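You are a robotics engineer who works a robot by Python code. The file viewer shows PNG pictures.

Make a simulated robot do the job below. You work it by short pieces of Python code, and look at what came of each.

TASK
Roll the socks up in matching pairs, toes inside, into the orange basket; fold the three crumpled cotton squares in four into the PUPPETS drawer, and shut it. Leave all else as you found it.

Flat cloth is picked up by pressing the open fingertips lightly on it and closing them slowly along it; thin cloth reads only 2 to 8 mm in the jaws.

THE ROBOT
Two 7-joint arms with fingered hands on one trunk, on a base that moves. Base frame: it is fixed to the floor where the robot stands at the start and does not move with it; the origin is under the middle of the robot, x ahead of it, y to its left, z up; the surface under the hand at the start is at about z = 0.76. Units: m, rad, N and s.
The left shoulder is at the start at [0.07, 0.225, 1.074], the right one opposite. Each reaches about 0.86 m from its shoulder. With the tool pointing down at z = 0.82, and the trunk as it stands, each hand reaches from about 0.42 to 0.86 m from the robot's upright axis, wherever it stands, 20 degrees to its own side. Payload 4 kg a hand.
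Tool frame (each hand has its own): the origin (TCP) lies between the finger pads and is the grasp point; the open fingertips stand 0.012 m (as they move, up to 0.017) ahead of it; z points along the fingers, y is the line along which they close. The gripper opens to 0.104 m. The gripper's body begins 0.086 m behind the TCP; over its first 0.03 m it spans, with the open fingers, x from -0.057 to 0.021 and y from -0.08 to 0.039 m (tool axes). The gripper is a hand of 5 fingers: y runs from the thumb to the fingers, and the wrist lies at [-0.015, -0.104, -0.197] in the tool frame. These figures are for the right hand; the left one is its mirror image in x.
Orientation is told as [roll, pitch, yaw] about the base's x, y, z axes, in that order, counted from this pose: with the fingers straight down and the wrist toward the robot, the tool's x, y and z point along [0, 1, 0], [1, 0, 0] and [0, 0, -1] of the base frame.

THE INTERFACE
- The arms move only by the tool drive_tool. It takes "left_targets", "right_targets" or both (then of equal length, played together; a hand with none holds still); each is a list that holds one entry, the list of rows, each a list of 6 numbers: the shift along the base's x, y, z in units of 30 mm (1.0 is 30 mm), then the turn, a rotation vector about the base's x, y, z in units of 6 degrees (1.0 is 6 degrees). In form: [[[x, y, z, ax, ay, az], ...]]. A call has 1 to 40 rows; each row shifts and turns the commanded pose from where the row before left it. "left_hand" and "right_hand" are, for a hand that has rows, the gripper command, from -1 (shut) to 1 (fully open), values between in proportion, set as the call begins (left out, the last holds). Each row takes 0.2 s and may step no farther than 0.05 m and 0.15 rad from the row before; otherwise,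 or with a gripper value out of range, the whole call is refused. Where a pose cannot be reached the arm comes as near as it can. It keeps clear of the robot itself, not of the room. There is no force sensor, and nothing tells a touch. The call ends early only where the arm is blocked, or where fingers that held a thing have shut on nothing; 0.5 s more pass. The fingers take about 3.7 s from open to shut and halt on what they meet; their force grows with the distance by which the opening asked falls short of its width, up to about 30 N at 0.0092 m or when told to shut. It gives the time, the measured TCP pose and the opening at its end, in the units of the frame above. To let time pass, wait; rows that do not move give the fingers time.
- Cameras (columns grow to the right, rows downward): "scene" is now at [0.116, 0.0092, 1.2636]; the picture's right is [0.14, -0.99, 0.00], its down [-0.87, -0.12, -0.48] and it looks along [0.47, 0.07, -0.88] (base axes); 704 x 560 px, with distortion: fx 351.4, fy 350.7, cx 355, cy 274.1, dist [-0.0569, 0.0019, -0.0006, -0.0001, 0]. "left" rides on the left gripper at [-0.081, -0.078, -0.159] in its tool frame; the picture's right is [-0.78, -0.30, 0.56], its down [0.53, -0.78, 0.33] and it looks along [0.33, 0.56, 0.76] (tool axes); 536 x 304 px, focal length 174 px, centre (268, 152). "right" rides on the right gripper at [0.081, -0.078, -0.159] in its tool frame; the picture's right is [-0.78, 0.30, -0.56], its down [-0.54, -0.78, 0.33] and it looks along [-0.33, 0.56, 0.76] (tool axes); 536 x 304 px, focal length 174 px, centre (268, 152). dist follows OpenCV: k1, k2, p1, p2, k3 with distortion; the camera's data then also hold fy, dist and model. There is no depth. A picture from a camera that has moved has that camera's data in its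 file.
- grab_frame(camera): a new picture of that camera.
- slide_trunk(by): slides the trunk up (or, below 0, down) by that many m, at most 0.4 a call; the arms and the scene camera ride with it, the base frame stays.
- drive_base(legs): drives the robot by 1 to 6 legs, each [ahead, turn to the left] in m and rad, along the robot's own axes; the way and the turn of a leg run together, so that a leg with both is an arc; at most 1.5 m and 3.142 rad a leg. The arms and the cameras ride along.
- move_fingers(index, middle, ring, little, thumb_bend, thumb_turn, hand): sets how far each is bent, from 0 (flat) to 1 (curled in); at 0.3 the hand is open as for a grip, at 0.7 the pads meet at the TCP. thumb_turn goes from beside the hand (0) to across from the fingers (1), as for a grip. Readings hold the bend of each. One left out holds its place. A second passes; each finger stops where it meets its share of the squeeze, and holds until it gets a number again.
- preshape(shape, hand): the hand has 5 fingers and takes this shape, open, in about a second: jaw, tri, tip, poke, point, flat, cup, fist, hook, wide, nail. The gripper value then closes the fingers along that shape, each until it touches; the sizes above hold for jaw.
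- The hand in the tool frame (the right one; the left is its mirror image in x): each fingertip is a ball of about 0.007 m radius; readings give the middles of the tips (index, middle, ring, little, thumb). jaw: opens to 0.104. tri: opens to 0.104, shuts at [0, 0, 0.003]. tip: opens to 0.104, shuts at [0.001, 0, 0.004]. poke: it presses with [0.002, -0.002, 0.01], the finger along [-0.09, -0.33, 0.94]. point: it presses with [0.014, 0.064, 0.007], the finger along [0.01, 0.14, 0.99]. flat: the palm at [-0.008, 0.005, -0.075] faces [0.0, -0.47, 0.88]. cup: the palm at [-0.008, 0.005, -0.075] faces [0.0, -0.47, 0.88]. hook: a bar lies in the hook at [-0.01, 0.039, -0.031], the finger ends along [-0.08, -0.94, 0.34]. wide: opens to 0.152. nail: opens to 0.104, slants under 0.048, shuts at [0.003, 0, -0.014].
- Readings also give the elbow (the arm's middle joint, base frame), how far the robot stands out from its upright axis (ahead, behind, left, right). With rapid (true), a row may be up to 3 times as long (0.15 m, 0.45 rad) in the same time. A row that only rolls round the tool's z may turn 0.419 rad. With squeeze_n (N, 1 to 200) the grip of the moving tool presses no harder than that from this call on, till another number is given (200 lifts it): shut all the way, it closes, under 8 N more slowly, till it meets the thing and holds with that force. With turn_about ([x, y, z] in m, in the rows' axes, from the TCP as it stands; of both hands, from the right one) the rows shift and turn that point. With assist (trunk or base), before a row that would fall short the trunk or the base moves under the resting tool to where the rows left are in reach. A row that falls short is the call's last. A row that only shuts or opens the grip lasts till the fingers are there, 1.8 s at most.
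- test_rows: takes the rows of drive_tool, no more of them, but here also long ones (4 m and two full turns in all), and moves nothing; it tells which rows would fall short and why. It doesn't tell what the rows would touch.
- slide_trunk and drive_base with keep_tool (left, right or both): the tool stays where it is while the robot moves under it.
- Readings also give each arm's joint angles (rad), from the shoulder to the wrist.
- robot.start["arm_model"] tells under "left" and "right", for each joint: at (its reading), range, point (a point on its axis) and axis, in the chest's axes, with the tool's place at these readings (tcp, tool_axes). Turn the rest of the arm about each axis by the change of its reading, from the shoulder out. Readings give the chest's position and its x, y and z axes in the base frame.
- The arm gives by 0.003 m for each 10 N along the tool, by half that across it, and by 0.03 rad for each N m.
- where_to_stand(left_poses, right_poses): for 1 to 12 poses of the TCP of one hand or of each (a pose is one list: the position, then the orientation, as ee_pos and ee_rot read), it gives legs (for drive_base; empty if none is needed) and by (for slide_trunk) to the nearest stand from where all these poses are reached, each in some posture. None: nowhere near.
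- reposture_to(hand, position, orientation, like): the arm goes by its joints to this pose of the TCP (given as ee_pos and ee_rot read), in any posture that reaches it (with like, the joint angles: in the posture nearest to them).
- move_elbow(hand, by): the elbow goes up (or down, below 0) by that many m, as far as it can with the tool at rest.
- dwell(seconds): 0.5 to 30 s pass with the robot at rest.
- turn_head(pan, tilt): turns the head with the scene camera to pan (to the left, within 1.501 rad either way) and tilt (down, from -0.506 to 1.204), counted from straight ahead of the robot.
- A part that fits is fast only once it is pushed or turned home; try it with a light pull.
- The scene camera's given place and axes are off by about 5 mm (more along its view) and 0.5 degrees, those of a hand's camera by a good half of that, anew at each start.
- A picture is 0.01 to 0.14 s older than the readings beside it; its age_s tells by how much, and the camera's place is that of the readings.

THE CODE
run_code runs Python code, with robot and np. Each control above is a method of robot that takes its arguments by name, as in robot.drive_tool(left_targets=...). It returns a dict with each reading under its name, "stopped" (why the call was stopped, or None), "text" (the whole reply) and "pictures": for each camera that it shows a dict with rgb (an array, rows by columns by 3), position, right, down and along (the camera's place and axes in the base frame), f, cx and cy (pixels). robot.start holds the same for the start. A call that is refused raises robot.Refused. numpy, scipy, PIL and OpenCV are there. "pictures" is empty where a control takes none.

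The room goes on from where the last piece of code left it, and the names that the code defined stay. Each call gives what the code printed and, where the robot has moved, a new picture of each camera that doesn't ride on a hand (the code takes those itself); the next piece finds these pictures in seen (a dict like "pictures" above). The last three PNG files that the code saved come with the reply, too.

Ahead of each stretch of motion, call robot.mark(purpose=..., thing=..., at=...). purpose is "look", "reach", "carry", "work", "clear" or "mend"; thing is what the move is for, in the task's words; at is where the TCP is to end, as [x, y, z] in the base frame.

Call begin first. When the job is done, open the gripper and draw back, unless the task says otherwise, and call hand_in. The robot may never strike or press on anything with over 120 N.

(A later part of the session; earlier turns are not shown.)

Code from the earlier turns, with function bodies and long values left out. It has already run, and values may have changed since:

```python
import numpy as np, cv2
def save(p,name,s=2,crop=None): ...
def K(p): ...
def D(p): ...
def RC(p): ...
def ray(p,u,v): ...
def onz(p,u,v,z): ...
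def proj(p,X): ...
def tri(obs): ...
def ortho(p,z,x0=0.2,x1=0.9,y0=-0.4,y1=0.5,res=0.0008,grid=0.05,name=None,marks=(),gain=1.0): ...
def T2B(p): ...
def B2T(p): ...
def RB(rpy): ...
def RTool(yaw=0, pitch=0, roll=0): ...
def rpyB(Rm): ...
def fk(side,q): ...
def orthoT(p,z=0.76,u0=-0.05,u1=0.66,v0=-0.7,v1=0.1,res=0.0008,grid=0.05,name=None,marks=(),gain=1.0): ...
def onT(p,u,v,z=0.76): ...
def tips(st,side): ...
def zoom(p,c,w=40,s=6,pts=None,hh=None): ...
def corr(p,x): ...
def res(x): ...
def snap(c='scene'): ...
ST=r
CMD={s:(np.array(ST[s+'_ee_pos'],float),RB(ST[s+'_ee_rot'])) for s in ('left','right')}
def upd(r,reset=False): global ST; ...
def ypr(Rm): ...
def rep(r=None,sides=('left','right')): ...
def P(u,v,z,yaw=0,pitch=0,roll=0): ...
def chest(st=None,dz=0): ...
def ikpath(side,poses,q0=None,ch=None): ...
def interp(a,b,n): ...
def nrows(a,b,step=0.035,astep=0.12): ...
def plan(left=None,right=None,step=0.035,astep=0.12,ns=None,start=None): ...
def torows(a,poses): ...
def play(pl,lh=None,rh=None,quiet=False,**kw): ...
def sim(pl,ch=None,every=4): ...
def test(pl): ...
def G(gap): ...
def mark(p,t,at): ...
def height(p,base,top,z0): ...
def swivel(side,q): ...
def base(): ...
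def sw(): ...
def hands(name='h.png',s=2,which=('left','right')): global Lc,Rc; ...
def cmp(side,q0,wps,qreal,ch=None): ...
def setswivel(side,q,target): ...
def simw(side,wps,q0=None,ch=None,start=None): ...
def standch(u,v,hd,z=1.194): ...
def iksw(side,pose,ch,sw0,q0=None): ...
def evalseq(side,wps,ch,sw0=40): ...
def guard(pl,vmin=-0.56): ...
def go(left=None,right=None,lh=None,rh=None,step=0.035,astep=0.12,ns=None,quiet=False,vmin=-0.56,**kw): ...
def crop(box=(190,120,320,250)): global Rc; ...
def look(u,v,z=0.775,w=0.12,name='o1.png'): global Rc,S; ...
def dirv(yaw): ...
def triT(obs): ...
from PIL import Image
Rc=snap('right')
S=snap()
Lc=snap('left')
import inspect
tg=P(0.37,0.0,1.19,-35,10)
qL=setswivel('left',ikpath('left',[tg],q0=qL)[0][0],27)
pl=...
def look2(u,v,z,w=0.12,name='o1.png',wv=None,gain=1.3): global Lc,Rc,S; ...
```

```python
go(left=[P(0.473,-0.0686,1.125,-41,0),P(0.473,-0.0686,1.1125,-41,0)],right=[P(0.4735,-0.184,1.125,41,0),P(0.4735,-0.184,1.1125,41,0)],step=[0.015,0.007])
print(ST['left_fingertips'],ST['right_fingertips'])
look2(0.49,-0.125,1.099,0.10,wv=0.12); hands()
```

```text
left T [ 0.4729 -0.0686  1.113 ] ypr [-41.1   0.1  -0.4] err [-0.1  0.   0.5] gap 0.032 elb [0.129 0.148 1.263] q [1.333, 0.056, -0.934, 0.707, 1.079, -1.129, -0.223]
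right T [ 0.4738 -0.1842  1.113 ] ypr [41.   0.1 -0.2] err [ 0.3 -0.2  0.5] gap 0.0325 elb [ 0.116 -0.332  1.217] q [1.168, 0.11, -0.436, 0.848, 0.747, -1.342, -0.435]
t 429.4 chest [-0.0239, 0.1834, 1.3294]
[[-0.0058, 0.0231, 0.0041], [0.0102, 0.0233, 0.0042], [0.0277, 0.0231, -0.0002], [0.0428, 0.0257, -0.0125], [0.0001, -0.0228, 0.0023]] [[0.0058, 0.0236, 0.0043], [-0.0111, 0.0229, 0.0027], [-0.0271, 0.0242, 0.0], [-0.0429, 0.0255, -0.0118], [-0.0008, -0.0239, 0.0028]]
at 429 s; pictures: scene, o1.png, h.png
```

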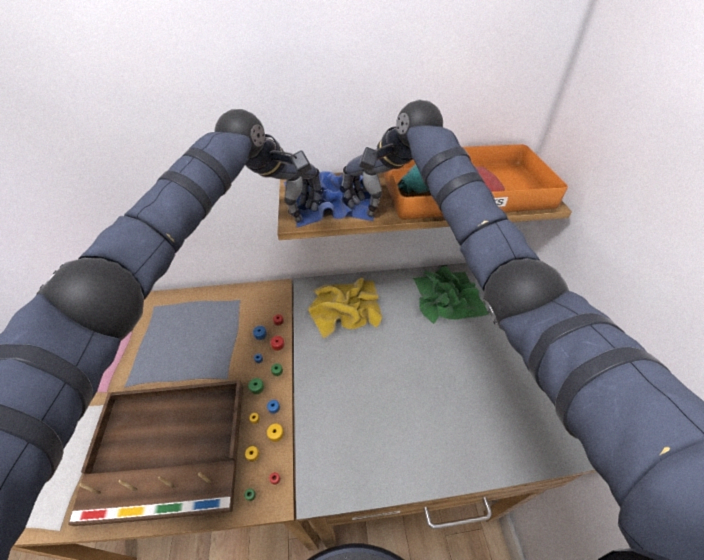

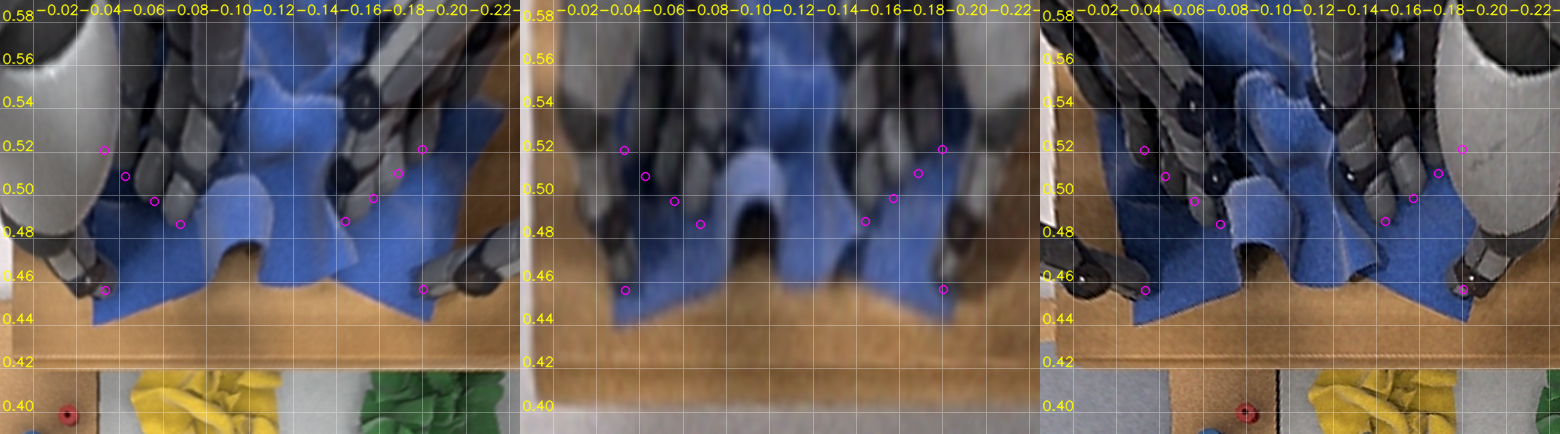

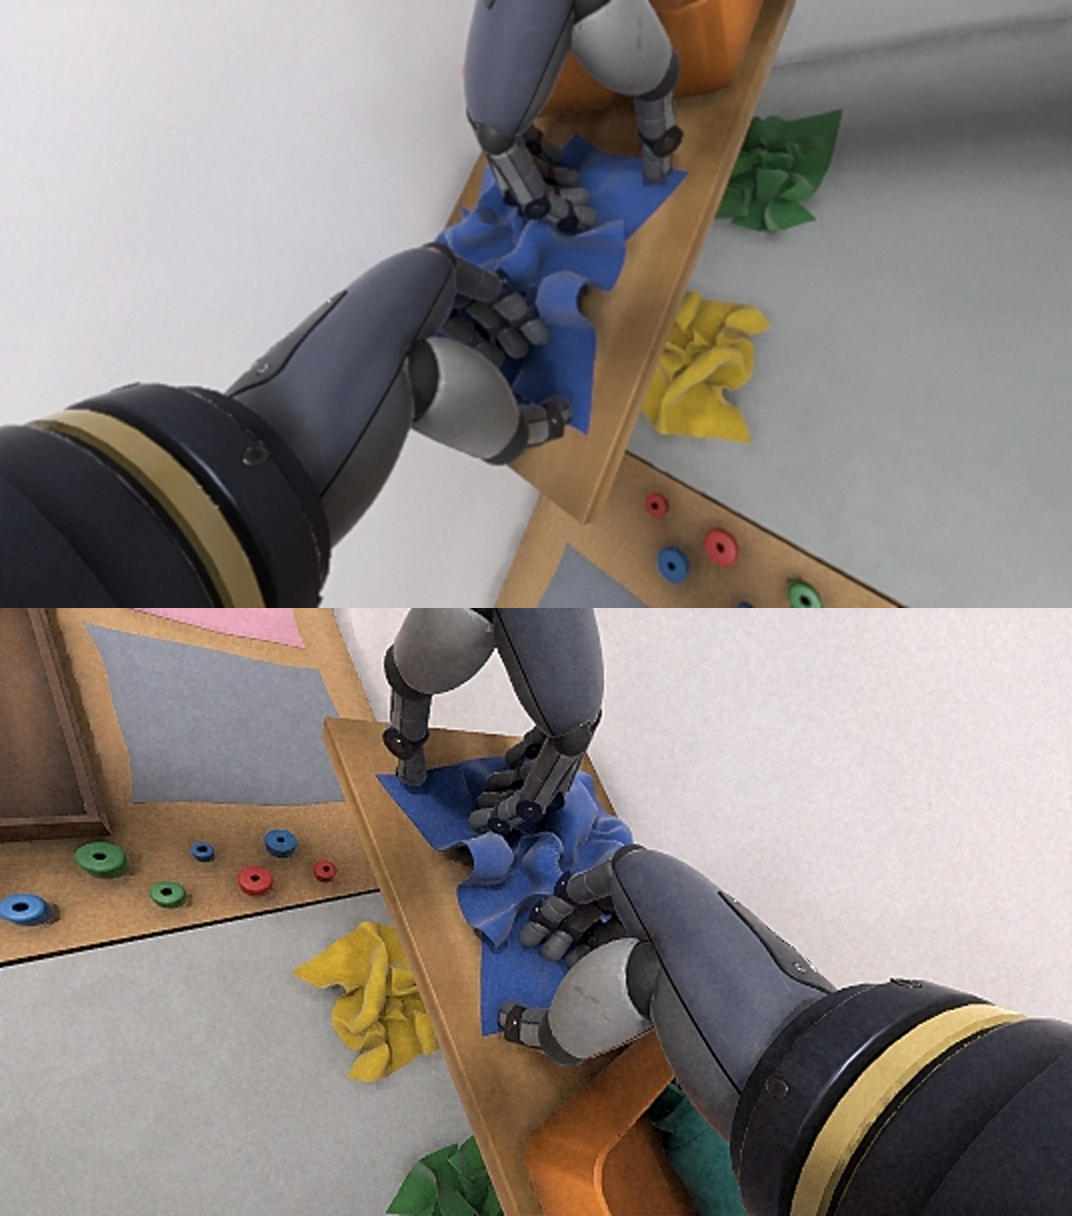

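```python
go(left=[P(0.473,-0.0686,1.110,-41,0)],right=[P(0.4735,-0.184,1.110,41,0)],lh=-1,rh=-1,ns=[7],squeeze_n=15)
print(ST['left_fingertips'],ST['right_fingertips'])
look2(0.49,-0.125,1.099,0.10,wv=0.12); hands()
```

```text
left T [ 0.4725 -0.0684  1.1125] ypr [-41.1   0.1  -0.4] err [-0.5  0.2  2.5] gap 0.0 elb [0.13  0.148 1.263] q [1.332, 0.052, -0.934, 0.7, 1.079, -1.126, -0.229]
right T [ 0.4731 -0.184   1.1138] ypr [41.   0.3 -0.4] err [-0.4  0.   3.8] gap 0.0 elb [ 0.115 -0.332  1.217] q [1.166, 0.112, -0.436, 0.85, 0.747, -1.34, -0.436]
t 432.8 chest [-0.0252, 0.1834, 1.3295]
[[-0.0023, 0.0036, 0.0045], [0.011, -0.0026, 0.0032], [0.0285, -0.0014, -0.0007], [0.0438, 0.0017, -0.0119], [0.0019, -0.0041, 0.003]] [[0.0101, 0.002, 0.0035], [-0.0103, 0.0028, 0.0054], [-0.0279, -0.0004, -0.0002], [-0.0422, 0.0021, -0.012], [0.0008, -0.0099, 0.0055]]
at 433 s; pictures: scene, o1.png, h.png
```

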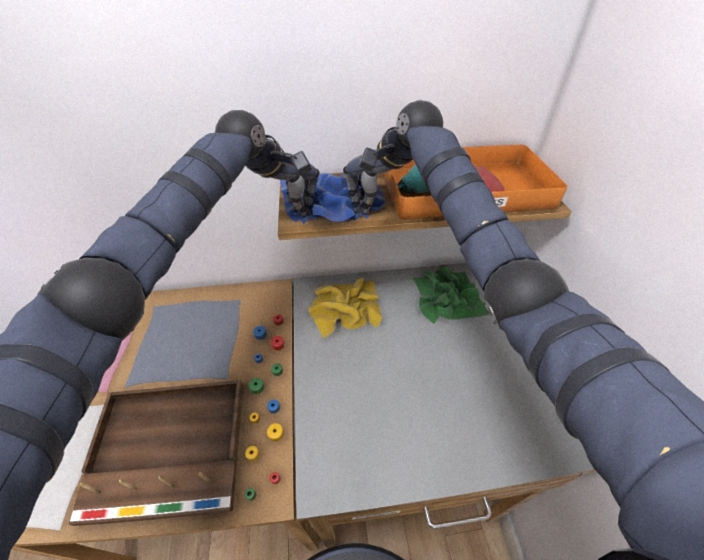

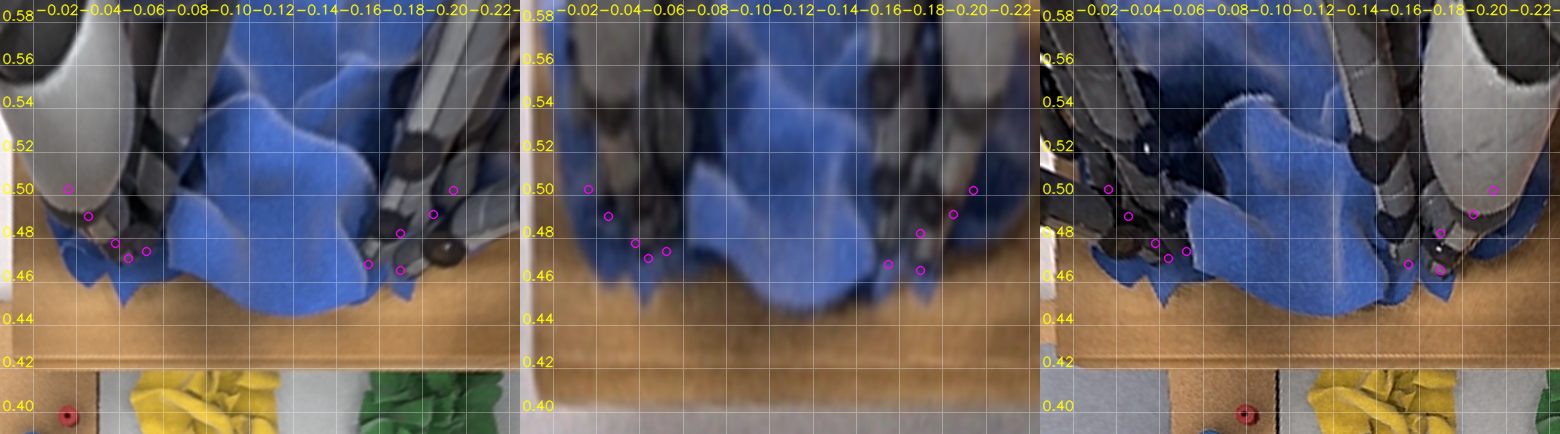

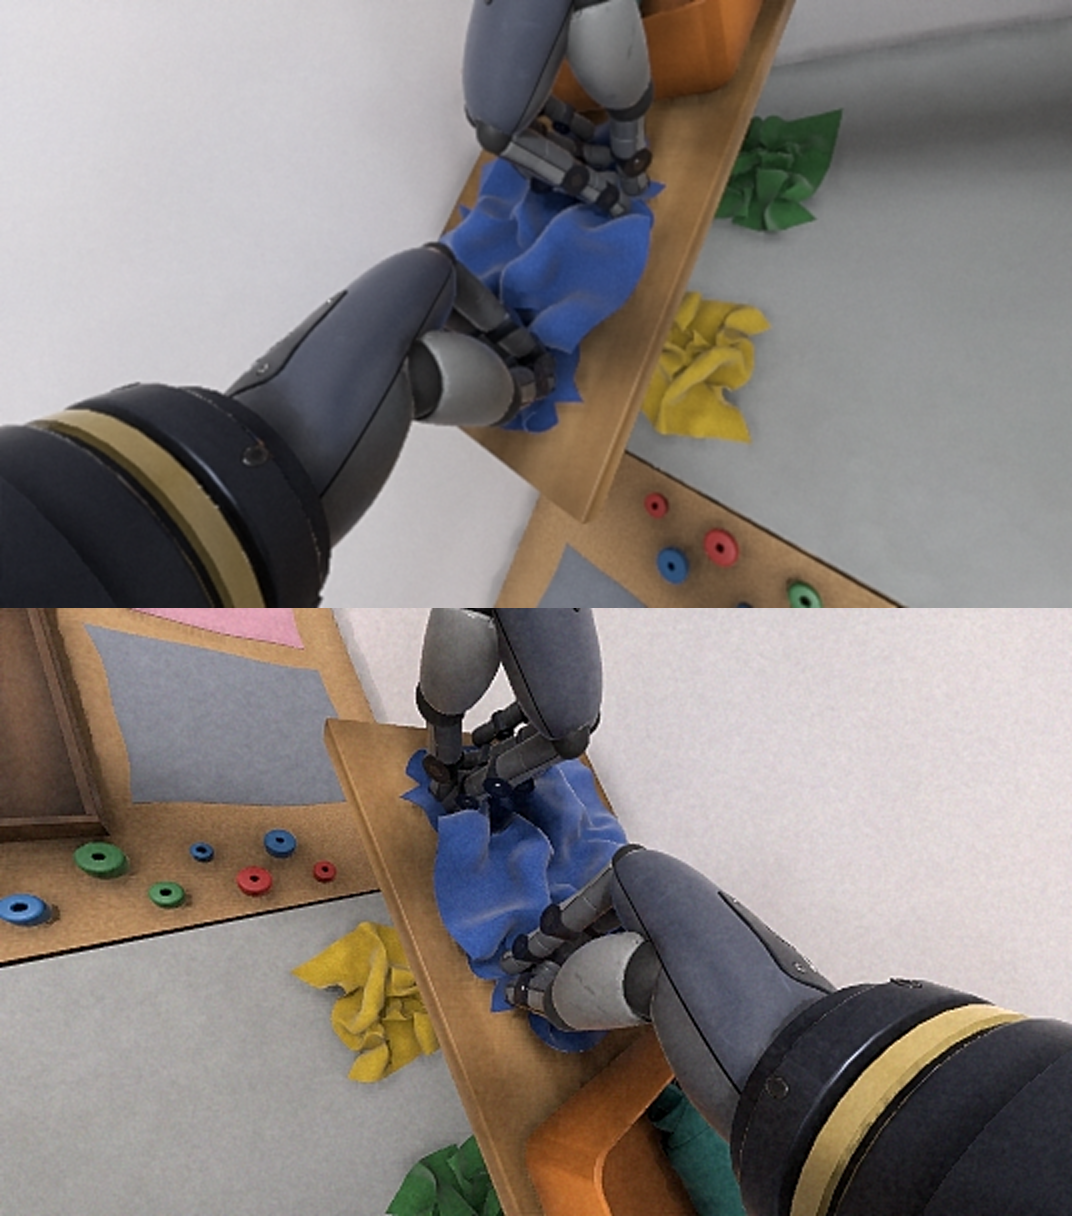

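```python
mark('carry','blue cotton square',P(0.30,-0.21,1.15))
go(left=[P(0.468,-0.067,1.135,-41,0),P(0.43,-0.06,1.165,-38,4)],right=[P(0.468,-0.185,1.135,41,0),P(0.43,-0.19,1.165,38,4)],step=[0.01,0.018])
hands()
```

```text
left T [ 0.4303 -0.0592  1.1643] ypr [-38.4   3.8   0. ] err [ 0.3  0.8 -0.7] gap 0.0 elb [0.119 0.208 1.247] q [1.278, 0.236, -0.922, 1.173, 1.002, -1.244, 0.065]
right T [ 0.4304 -0.1906  1.1639] ypr [37.8  4.1  0.1] err [ 0.4 -0.6 -1.1] gap 0.0 elb [ 0.098 -0.369  1.19 ] q [1.07, 0.223, -0.435, 1.258, 0.771, -1.477, -0.209]
t 434.6 chest [-0.0234, 0.1839, 1.3295]
at 435 s; pictures: scene, h.png
```

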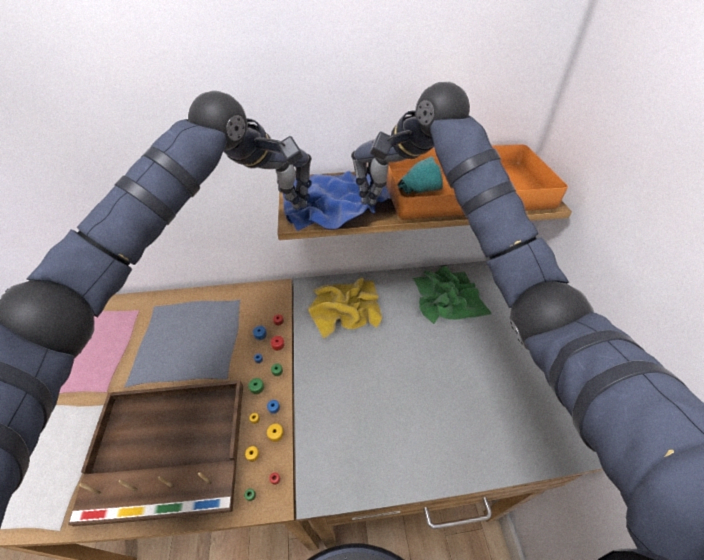

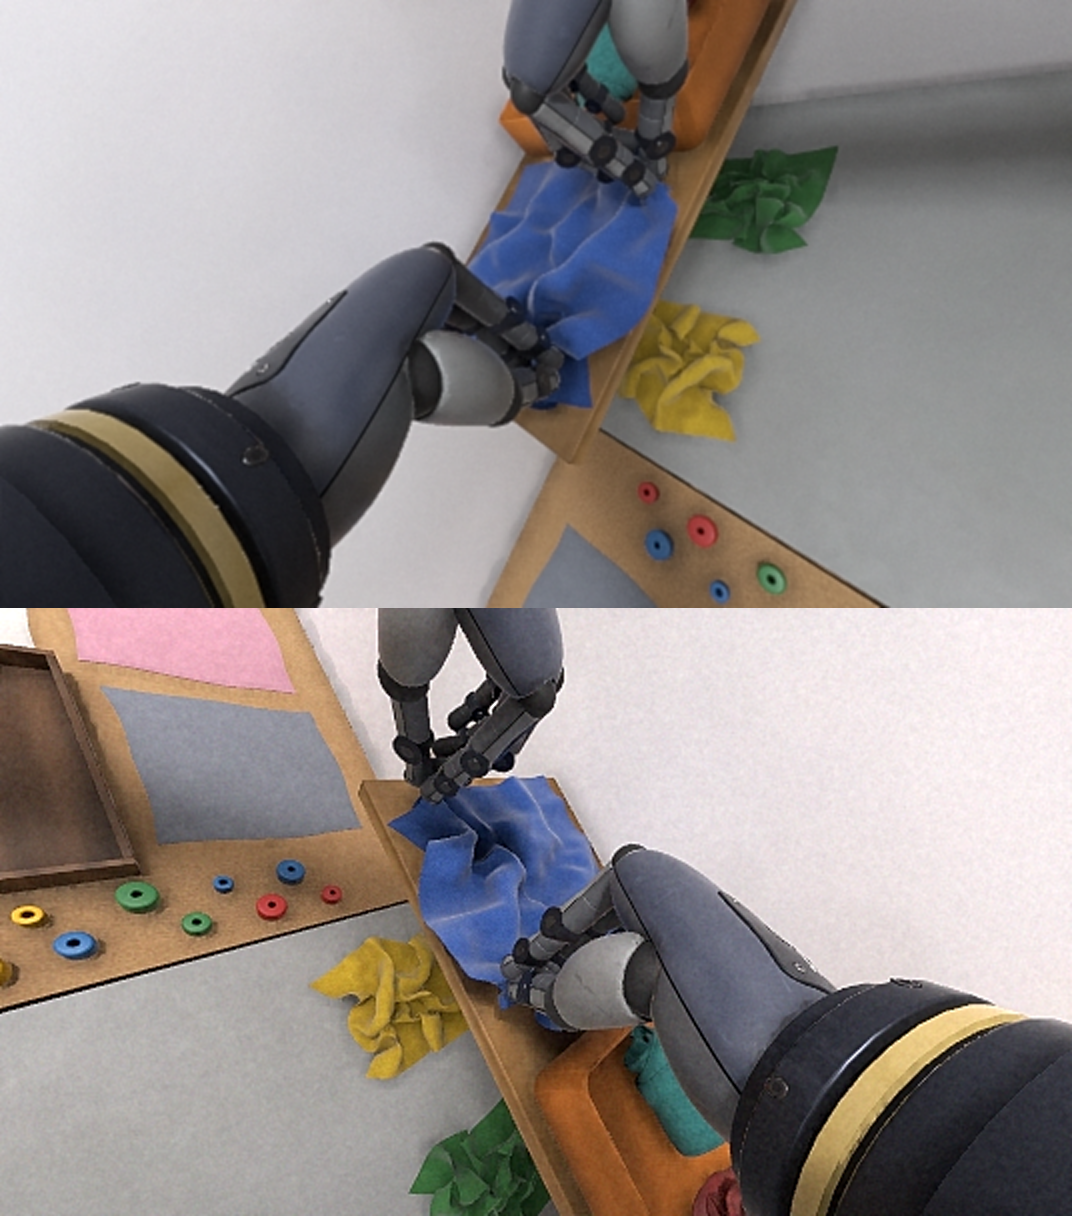

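```python
S=snap()
a=zoom(Rc,proj(Rc,np.array(ST['left_ee_pos']))[0]+[0,10],40,7,pts=tips(ST,'left')); b=zoom(Lc,proj(Lc,np.array(ST['right_ee_pos']))[0]+[0,10],40,7,pts=tips(ST,'right'))
a2=zoom(Lc,proj(Lc,np.array(ST['left_ee_pos']))[0]+[0,0],40,7); b2=zoom(Rc,proj(Rc,np.array(ST['right_ee_pos']))[0]+[0,0],40,7)
Image.fromarray(np.clip(np.vstack([np.hstack([a,b]),np.hstack([a2,b2])])*1.4,0,255).astype(np.uint8)).save('z.png')
print(ST['left_fingertips'],ST['right_fingertips'],ST['left_bend'],ST['right_bend'])
look2(0.50,-0.125,1.099,0.12,wv=0.13)
```

```text
[[-0.0068, 0.0062, 0.0054], [0.0109, 0.0035, 0.0049], [0.0277, 0.0032, -0.0005], [0.0433, 0.0044, -0.0115], [0.0001, -0.004, 0.003]] [[0.0092, -0.0013, 0.0032], [-0.0103, 0.0028, 0.0054], [-0.0279, -0.0004, -0.0002], [-0.0431, 0.0012, -0.0118], [-0.0003, -0.008, 0.0038]] [0.69, 0.71, 0.71, 0.71, 0.7, 1.0] [0.71, 0.71, 0.72, 0.72, 0.7, 1.0]
at 438 s; pictures: z.png, o1.png
```

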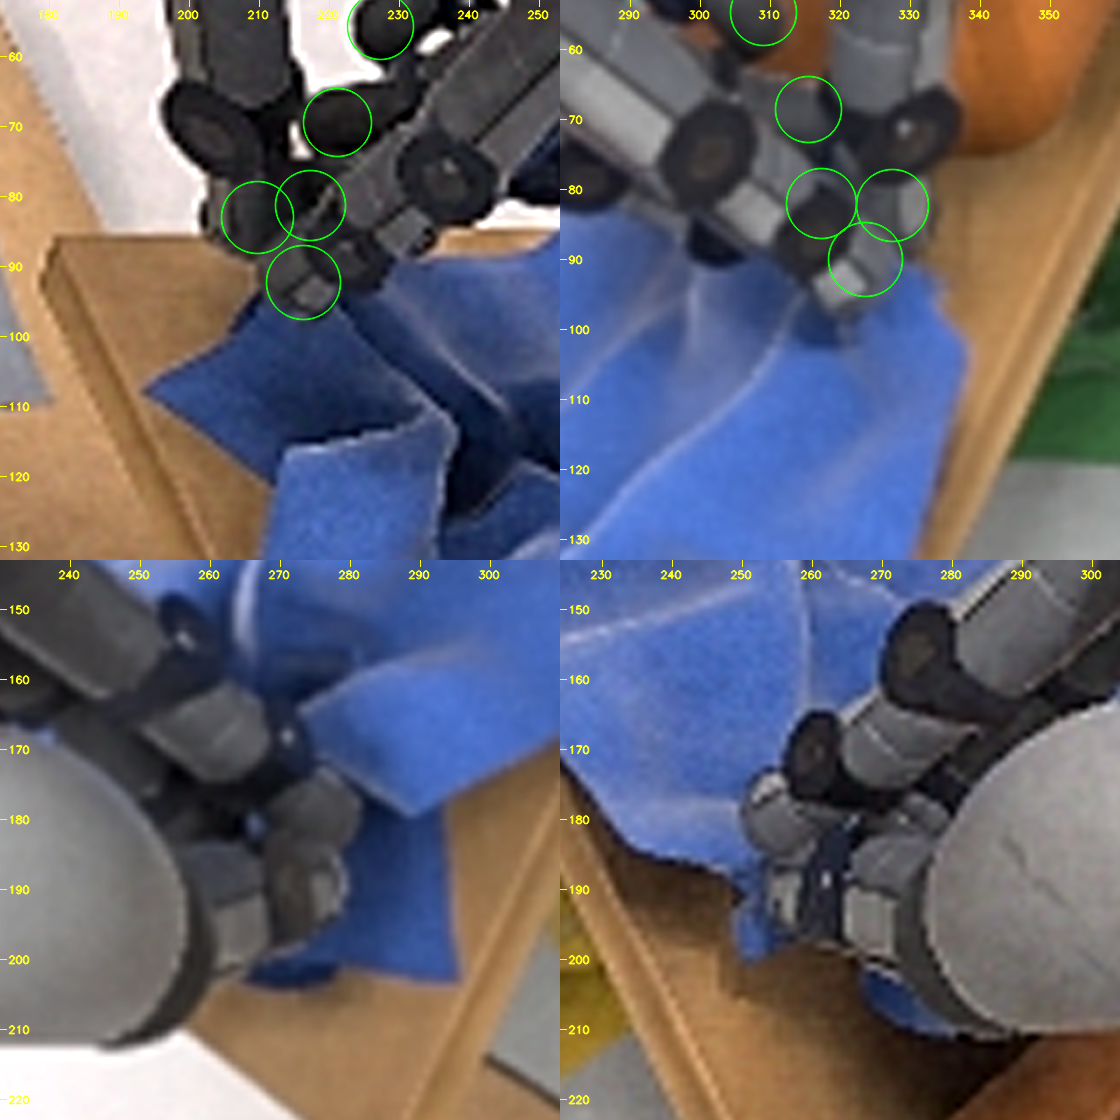

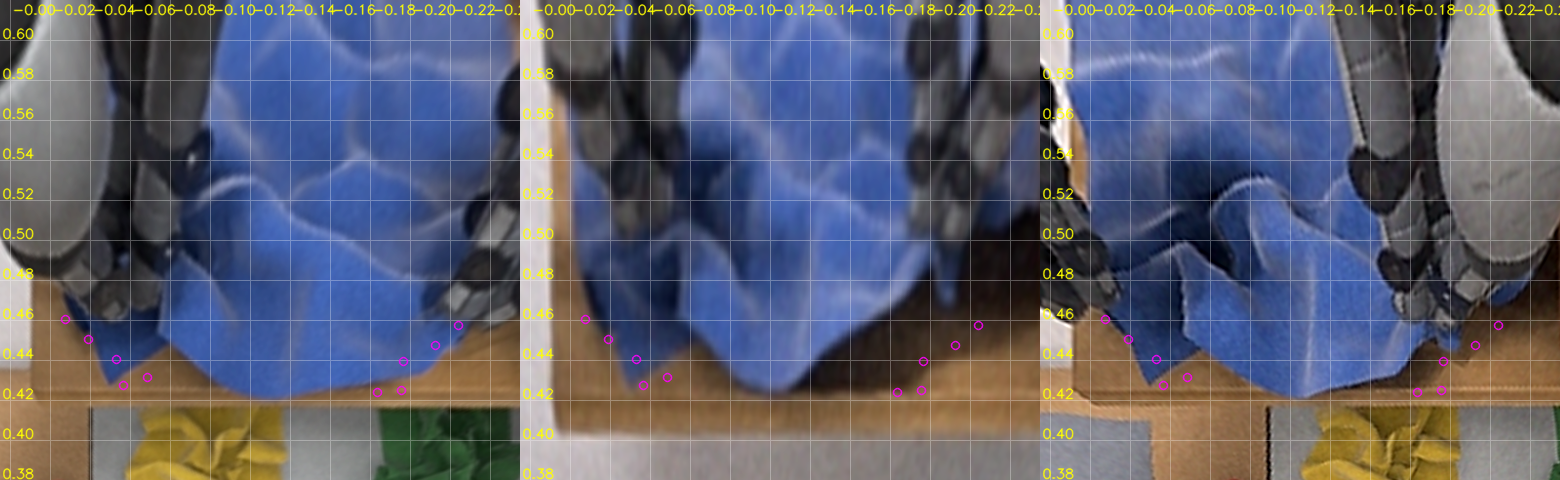

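```python
mark('mend','blue cotton square',P(0.466,-0.065,1.11))
def TH_(u,v,z,yaw,pitch,gap,side='left'):
    # pose with the thumb tip centre above (u,v)
    y=gap/2+0.0075; d=dirv(yaw)*(y*np.cos(np.radians(pitch))-0.003*np.sin(np.radians(pitch)))
    return P(u+d[0],v+d[1],z,yaw,pitch)
r0=CMD['right']
go(left=[TH_(0.44,-0.053,1.145,-27,10,0.042),TH_(0.4415,-0.0535,1.116,-25,10,0.042),TH_(0.4415,-0.0535,1.116,-25,10,0.042)],right=[r0,r0,P(0.41,-0.228,1.15,33,6)],lh=G(0.042),ns=[5,4,4],step=0.02)
look2(0.48,-0.125,1.099,0.12,wv=0.13); hands()
```

```text
left T [ 0.4661 -0.065   1.1172] ypr [-25.   10.   -0.2] err [-0.4  0.2  1.2] gap 0.0434 elb [0.114 0.197 1.222] q [1.199, 0.206, -0.977, 1.131, 0.759, -1.052, 0.333]
right T [ 0.4101 -0.2287  1.1496] ypr [33.   5.8 -0.2] err [ 0.1 -0.7 -0.4] gap 0.0 elb [ 0.074 -0.399  1.161] q [0.949, 0.316, -0.389, 1.435, 0.75, -1.478, -0.136]
t 442.0 chest [-0.0244, 0.1836, 1.3299]
at 442 s; pictures: scene, o1.png, h.png
```

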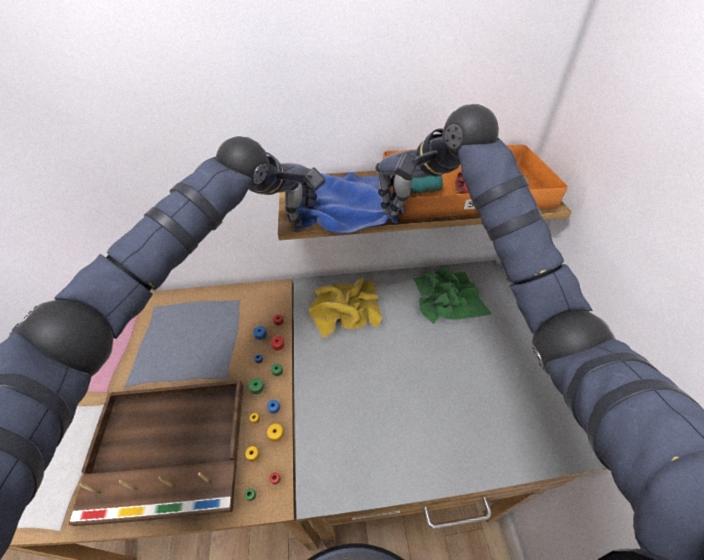

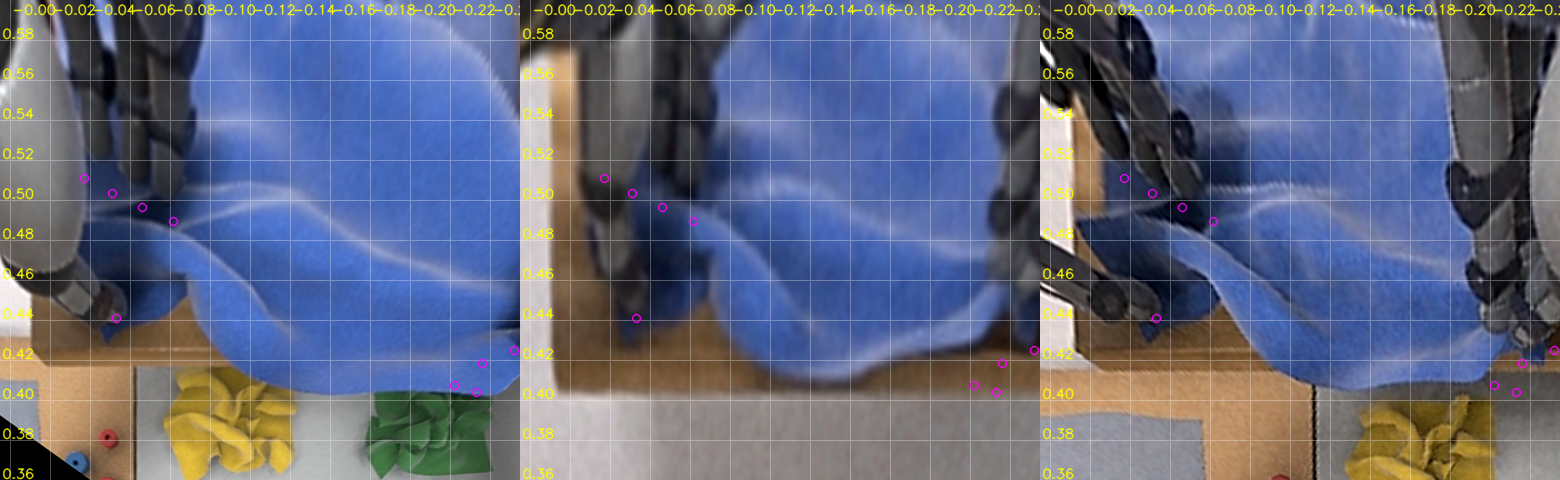

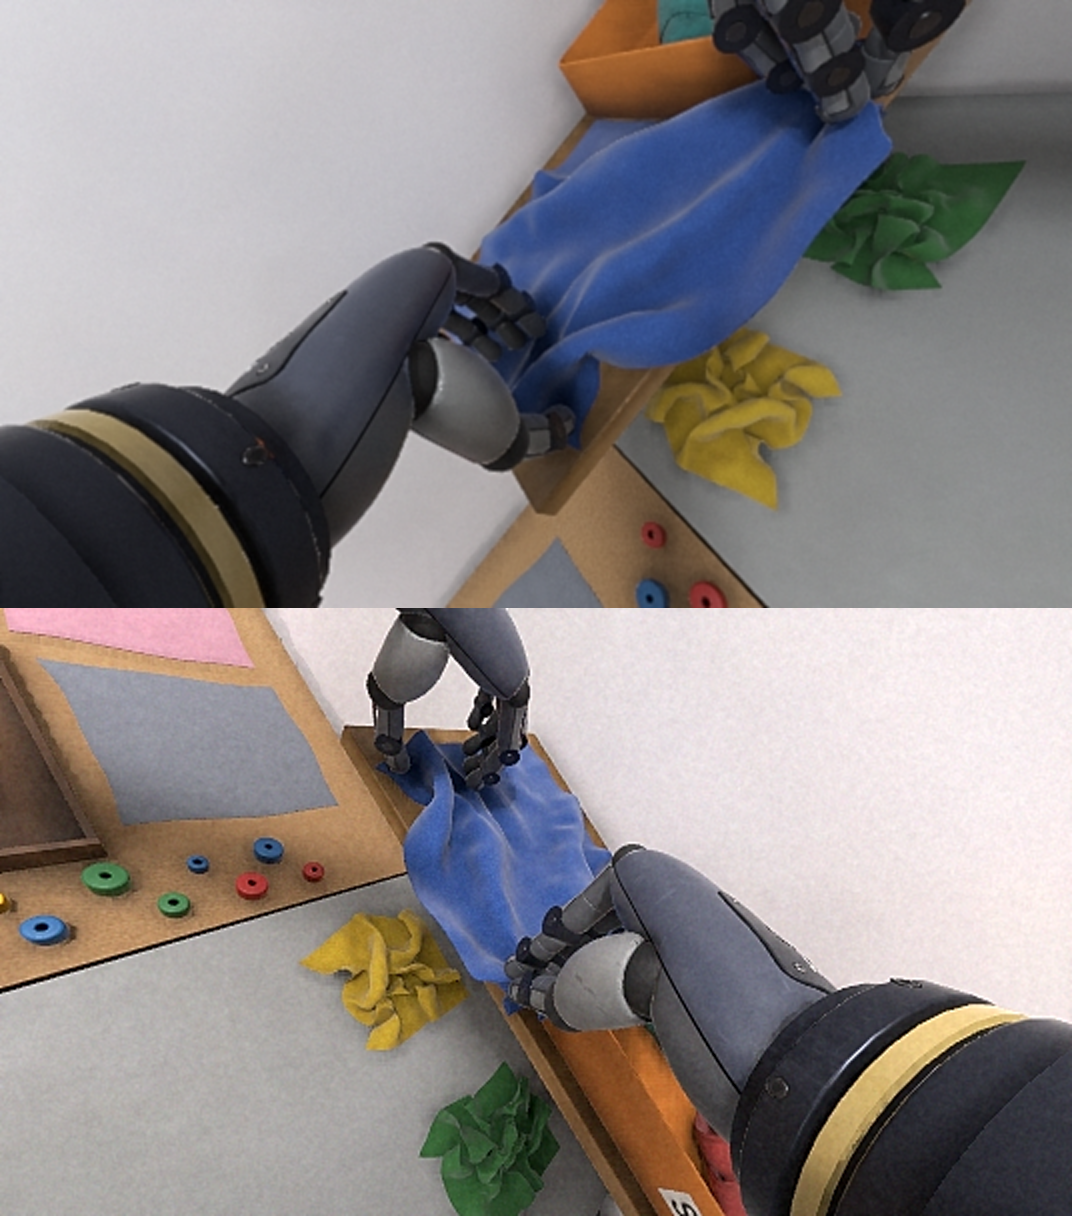

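```python
go(left=[P(0.4675,-0.0655,1.1115,-25,3),P(0.4675,-0.0655,1.111,-25,3)],lh=-1,ns=[2,6],squeeze_n=15)
print(ST['left_fingertips'],ST['left_bend'])
def pz(name='z.png',w=40,s=7,g=1.4):
    global Lc,Rc,S
    Lc=snap('left'); Rc=snap('right'); S=snap()
    a=zoom(Rc,proj(Rc,np.array(ST['left_ee_pos']))[0]+[0,10],w,s); b=zoom(Lc,proj(Lc,np.array(ST['right_ee_pos']))[0]+[0,10],w,s)
    a2=zoom(Lc,proj(Lc,np.array(ST['left_ee_pos']))[0],w,s); b2=zoom(Rc,proj(Rc,np.array(ST['right_ee_pos']))[0],w,s)
    Image.fromarray(np.clip(np.vstack([np.hstack([a,b]),np.hstack([a2,b2])])*g,0,255).astype(np.uint8)).save(name)
pz('z0.png')
mark('carry','blue cotton square',P(0.30,-0.21,1.15))
go(left=[P(0.462,-0.064,1.13,-26,3),P(0.425,-0.055,1.152,-30,5)],step=[0.01,0.016])
print(ST['left_fingertips'],ST['left_bend'])
pz(); hands()
```

```text
left T [ 0.4666 -0.0648  1.1138] ypr [-25.    3.   -0.1] err [-0.9  0.7  2.8] gap 0.0 elb [0.122 0.174 1.241] q [1.264, 0.133, -0.983, 0.972, 0.831, -1.134, 0.255]
t 444.0 chest [-0.0251, 0.1834, 1.3299]
[[-0.006, 0.0052, 0.0054], [0.0106, 0.0023, 0.0049], [0.0273, 0.0003, -0.0004], [0.0418, 0.0015, -0.0122], [-0.0007, -0.012, 0.0036]] [0.7, 0.71, 0.72, 0.72, 0.7, 1.0]
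left T [ 0.4241 -0.0548  1.1516] ypr [-30.2   5.2  -0.3] err [-0.9  0.2 -0.4] gap 0.0 elb [0.113 0.218 1.232] q [1.227, 0.269, -0.941, 1.283, 0.876, -1.239, 0.276]
t 446.1 chest [-0.0245, 0.1838, 1.3299]
[[-0.0042, 0.0034, 0.0035], [0.0106, 0.0023, 0.0049], [0.0273, 0.0003, -0.0004], [0.0418, 0.0015, -0.0122], [0.0002, -0.009, 0.0032]] [0.7, 0.71, 0.72, 0.72, 0.69, 1.0]
at 447 s; pictures: scene, z0.png, z.png, h.png
```

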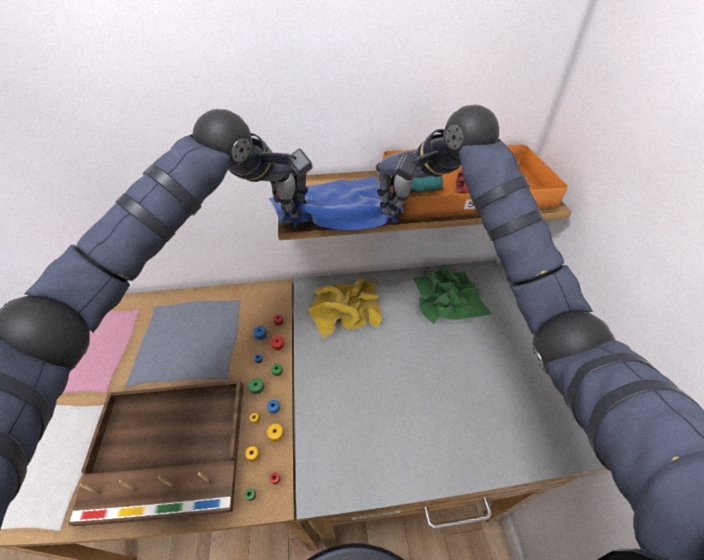

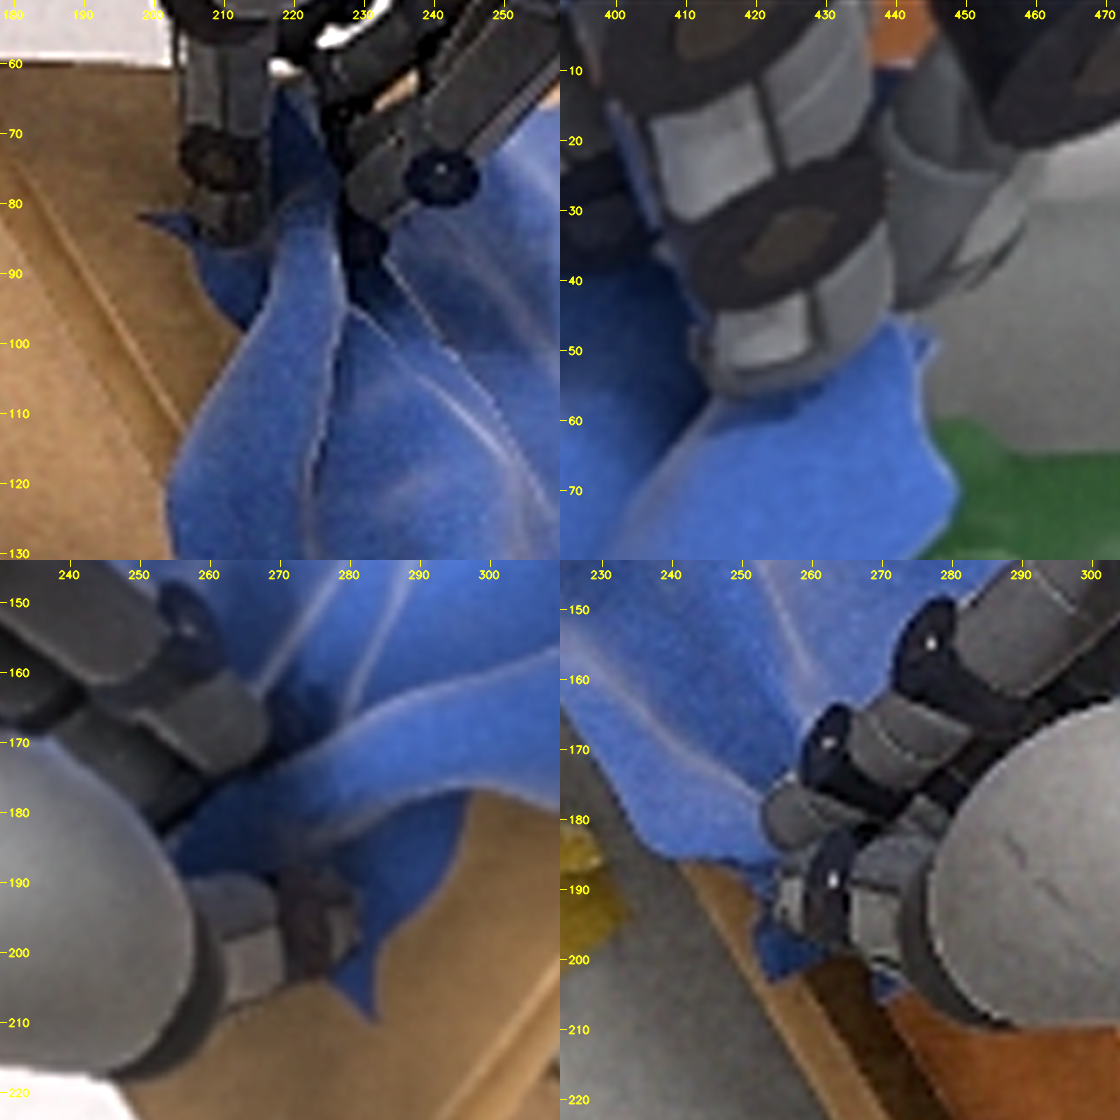

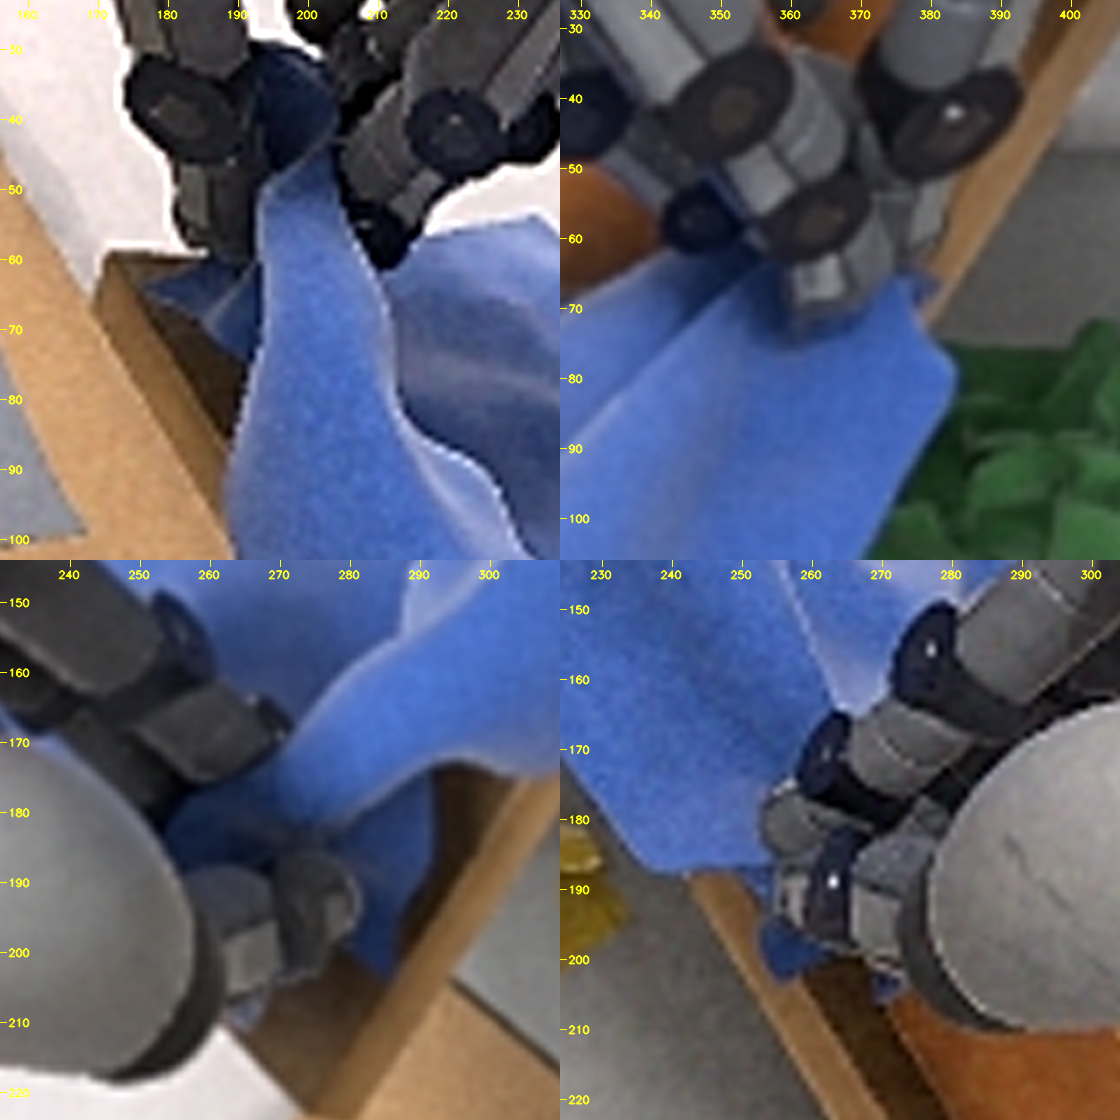

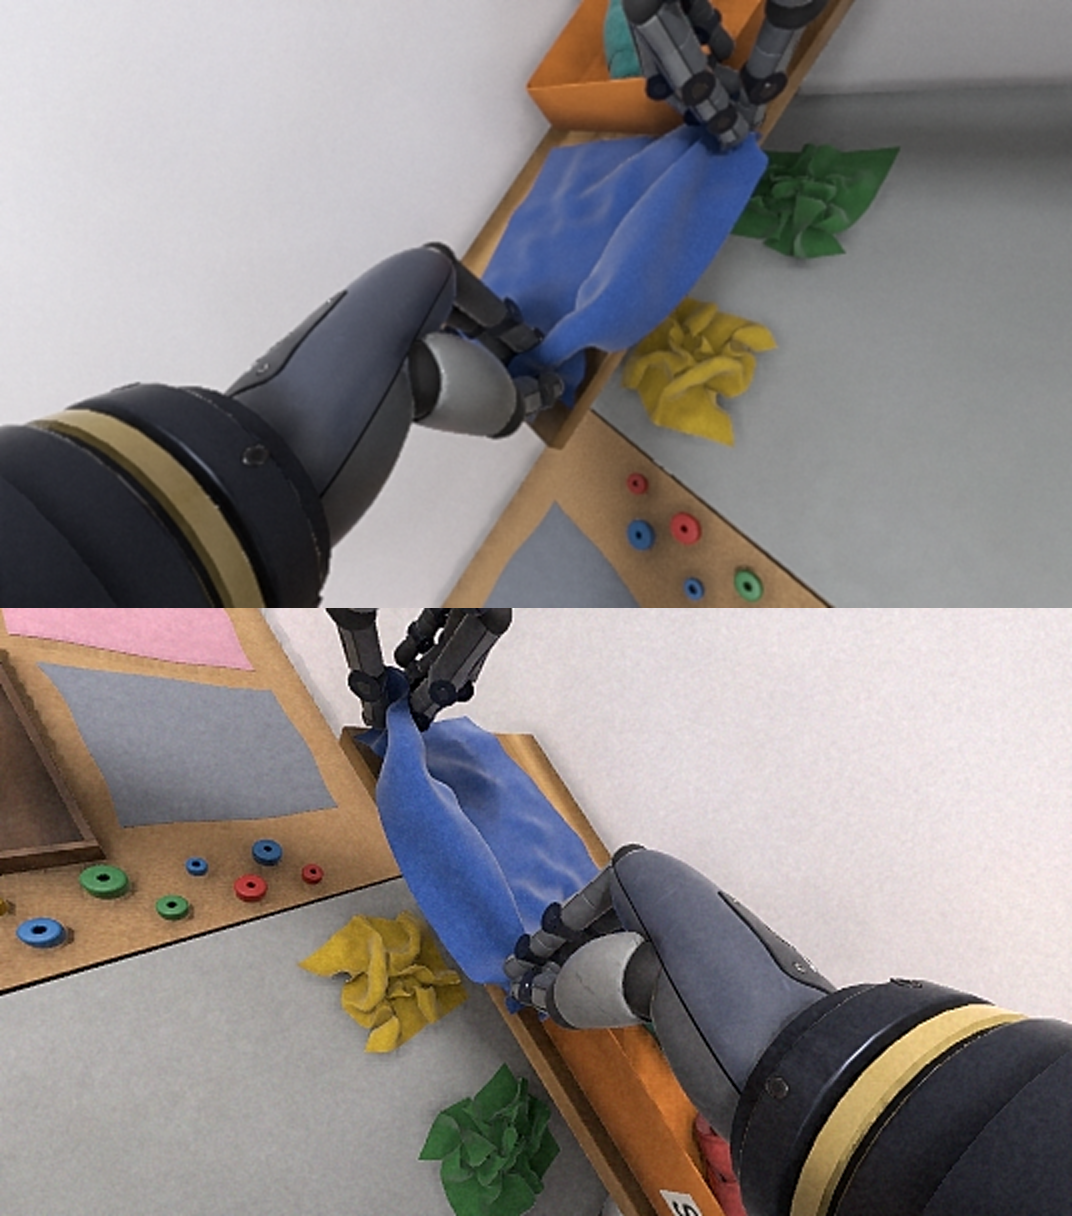

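```python
print(onT(Rc,467/2,(717-608)/2,1.10),onT(Lc,550/2,148/2,1.10))
go(left=[P(0.33,-0.058,1.14,-30,6)],right=[P(0.33,-0.252,1.14,30,6)],step=0.022)
pz(); hands()
```

```text
[0.5536 0.0056 1.1   ] [ 0.6165 -0.2332  1.1   ]
left T [ 0.3291 -0.0579  1.1399] ypr [-30.    6.   -0.1] err [-0.9  0.1 -0.1] gap 0.0 elb [0.087 0.264 1.202] q [1.108, 0.415, -0.972, 1.742, 0.789, -1.361, 0.541]
right T [ 0.3304 -0.2523  1.1389] ypr [30.   6.4 -0.1] err [ 0.4 -0.3 -1.1] gap 0.0 elb [ 0.023 -0.438  1.119] q [0.738, 0.44, -0.318, 1.822, 0.759, -1.576, 0.021]
t 448.0 chest [-0.0244, 0.1834, 1.3294]
at 448 s; pictures: scene, z.png, h.png
```

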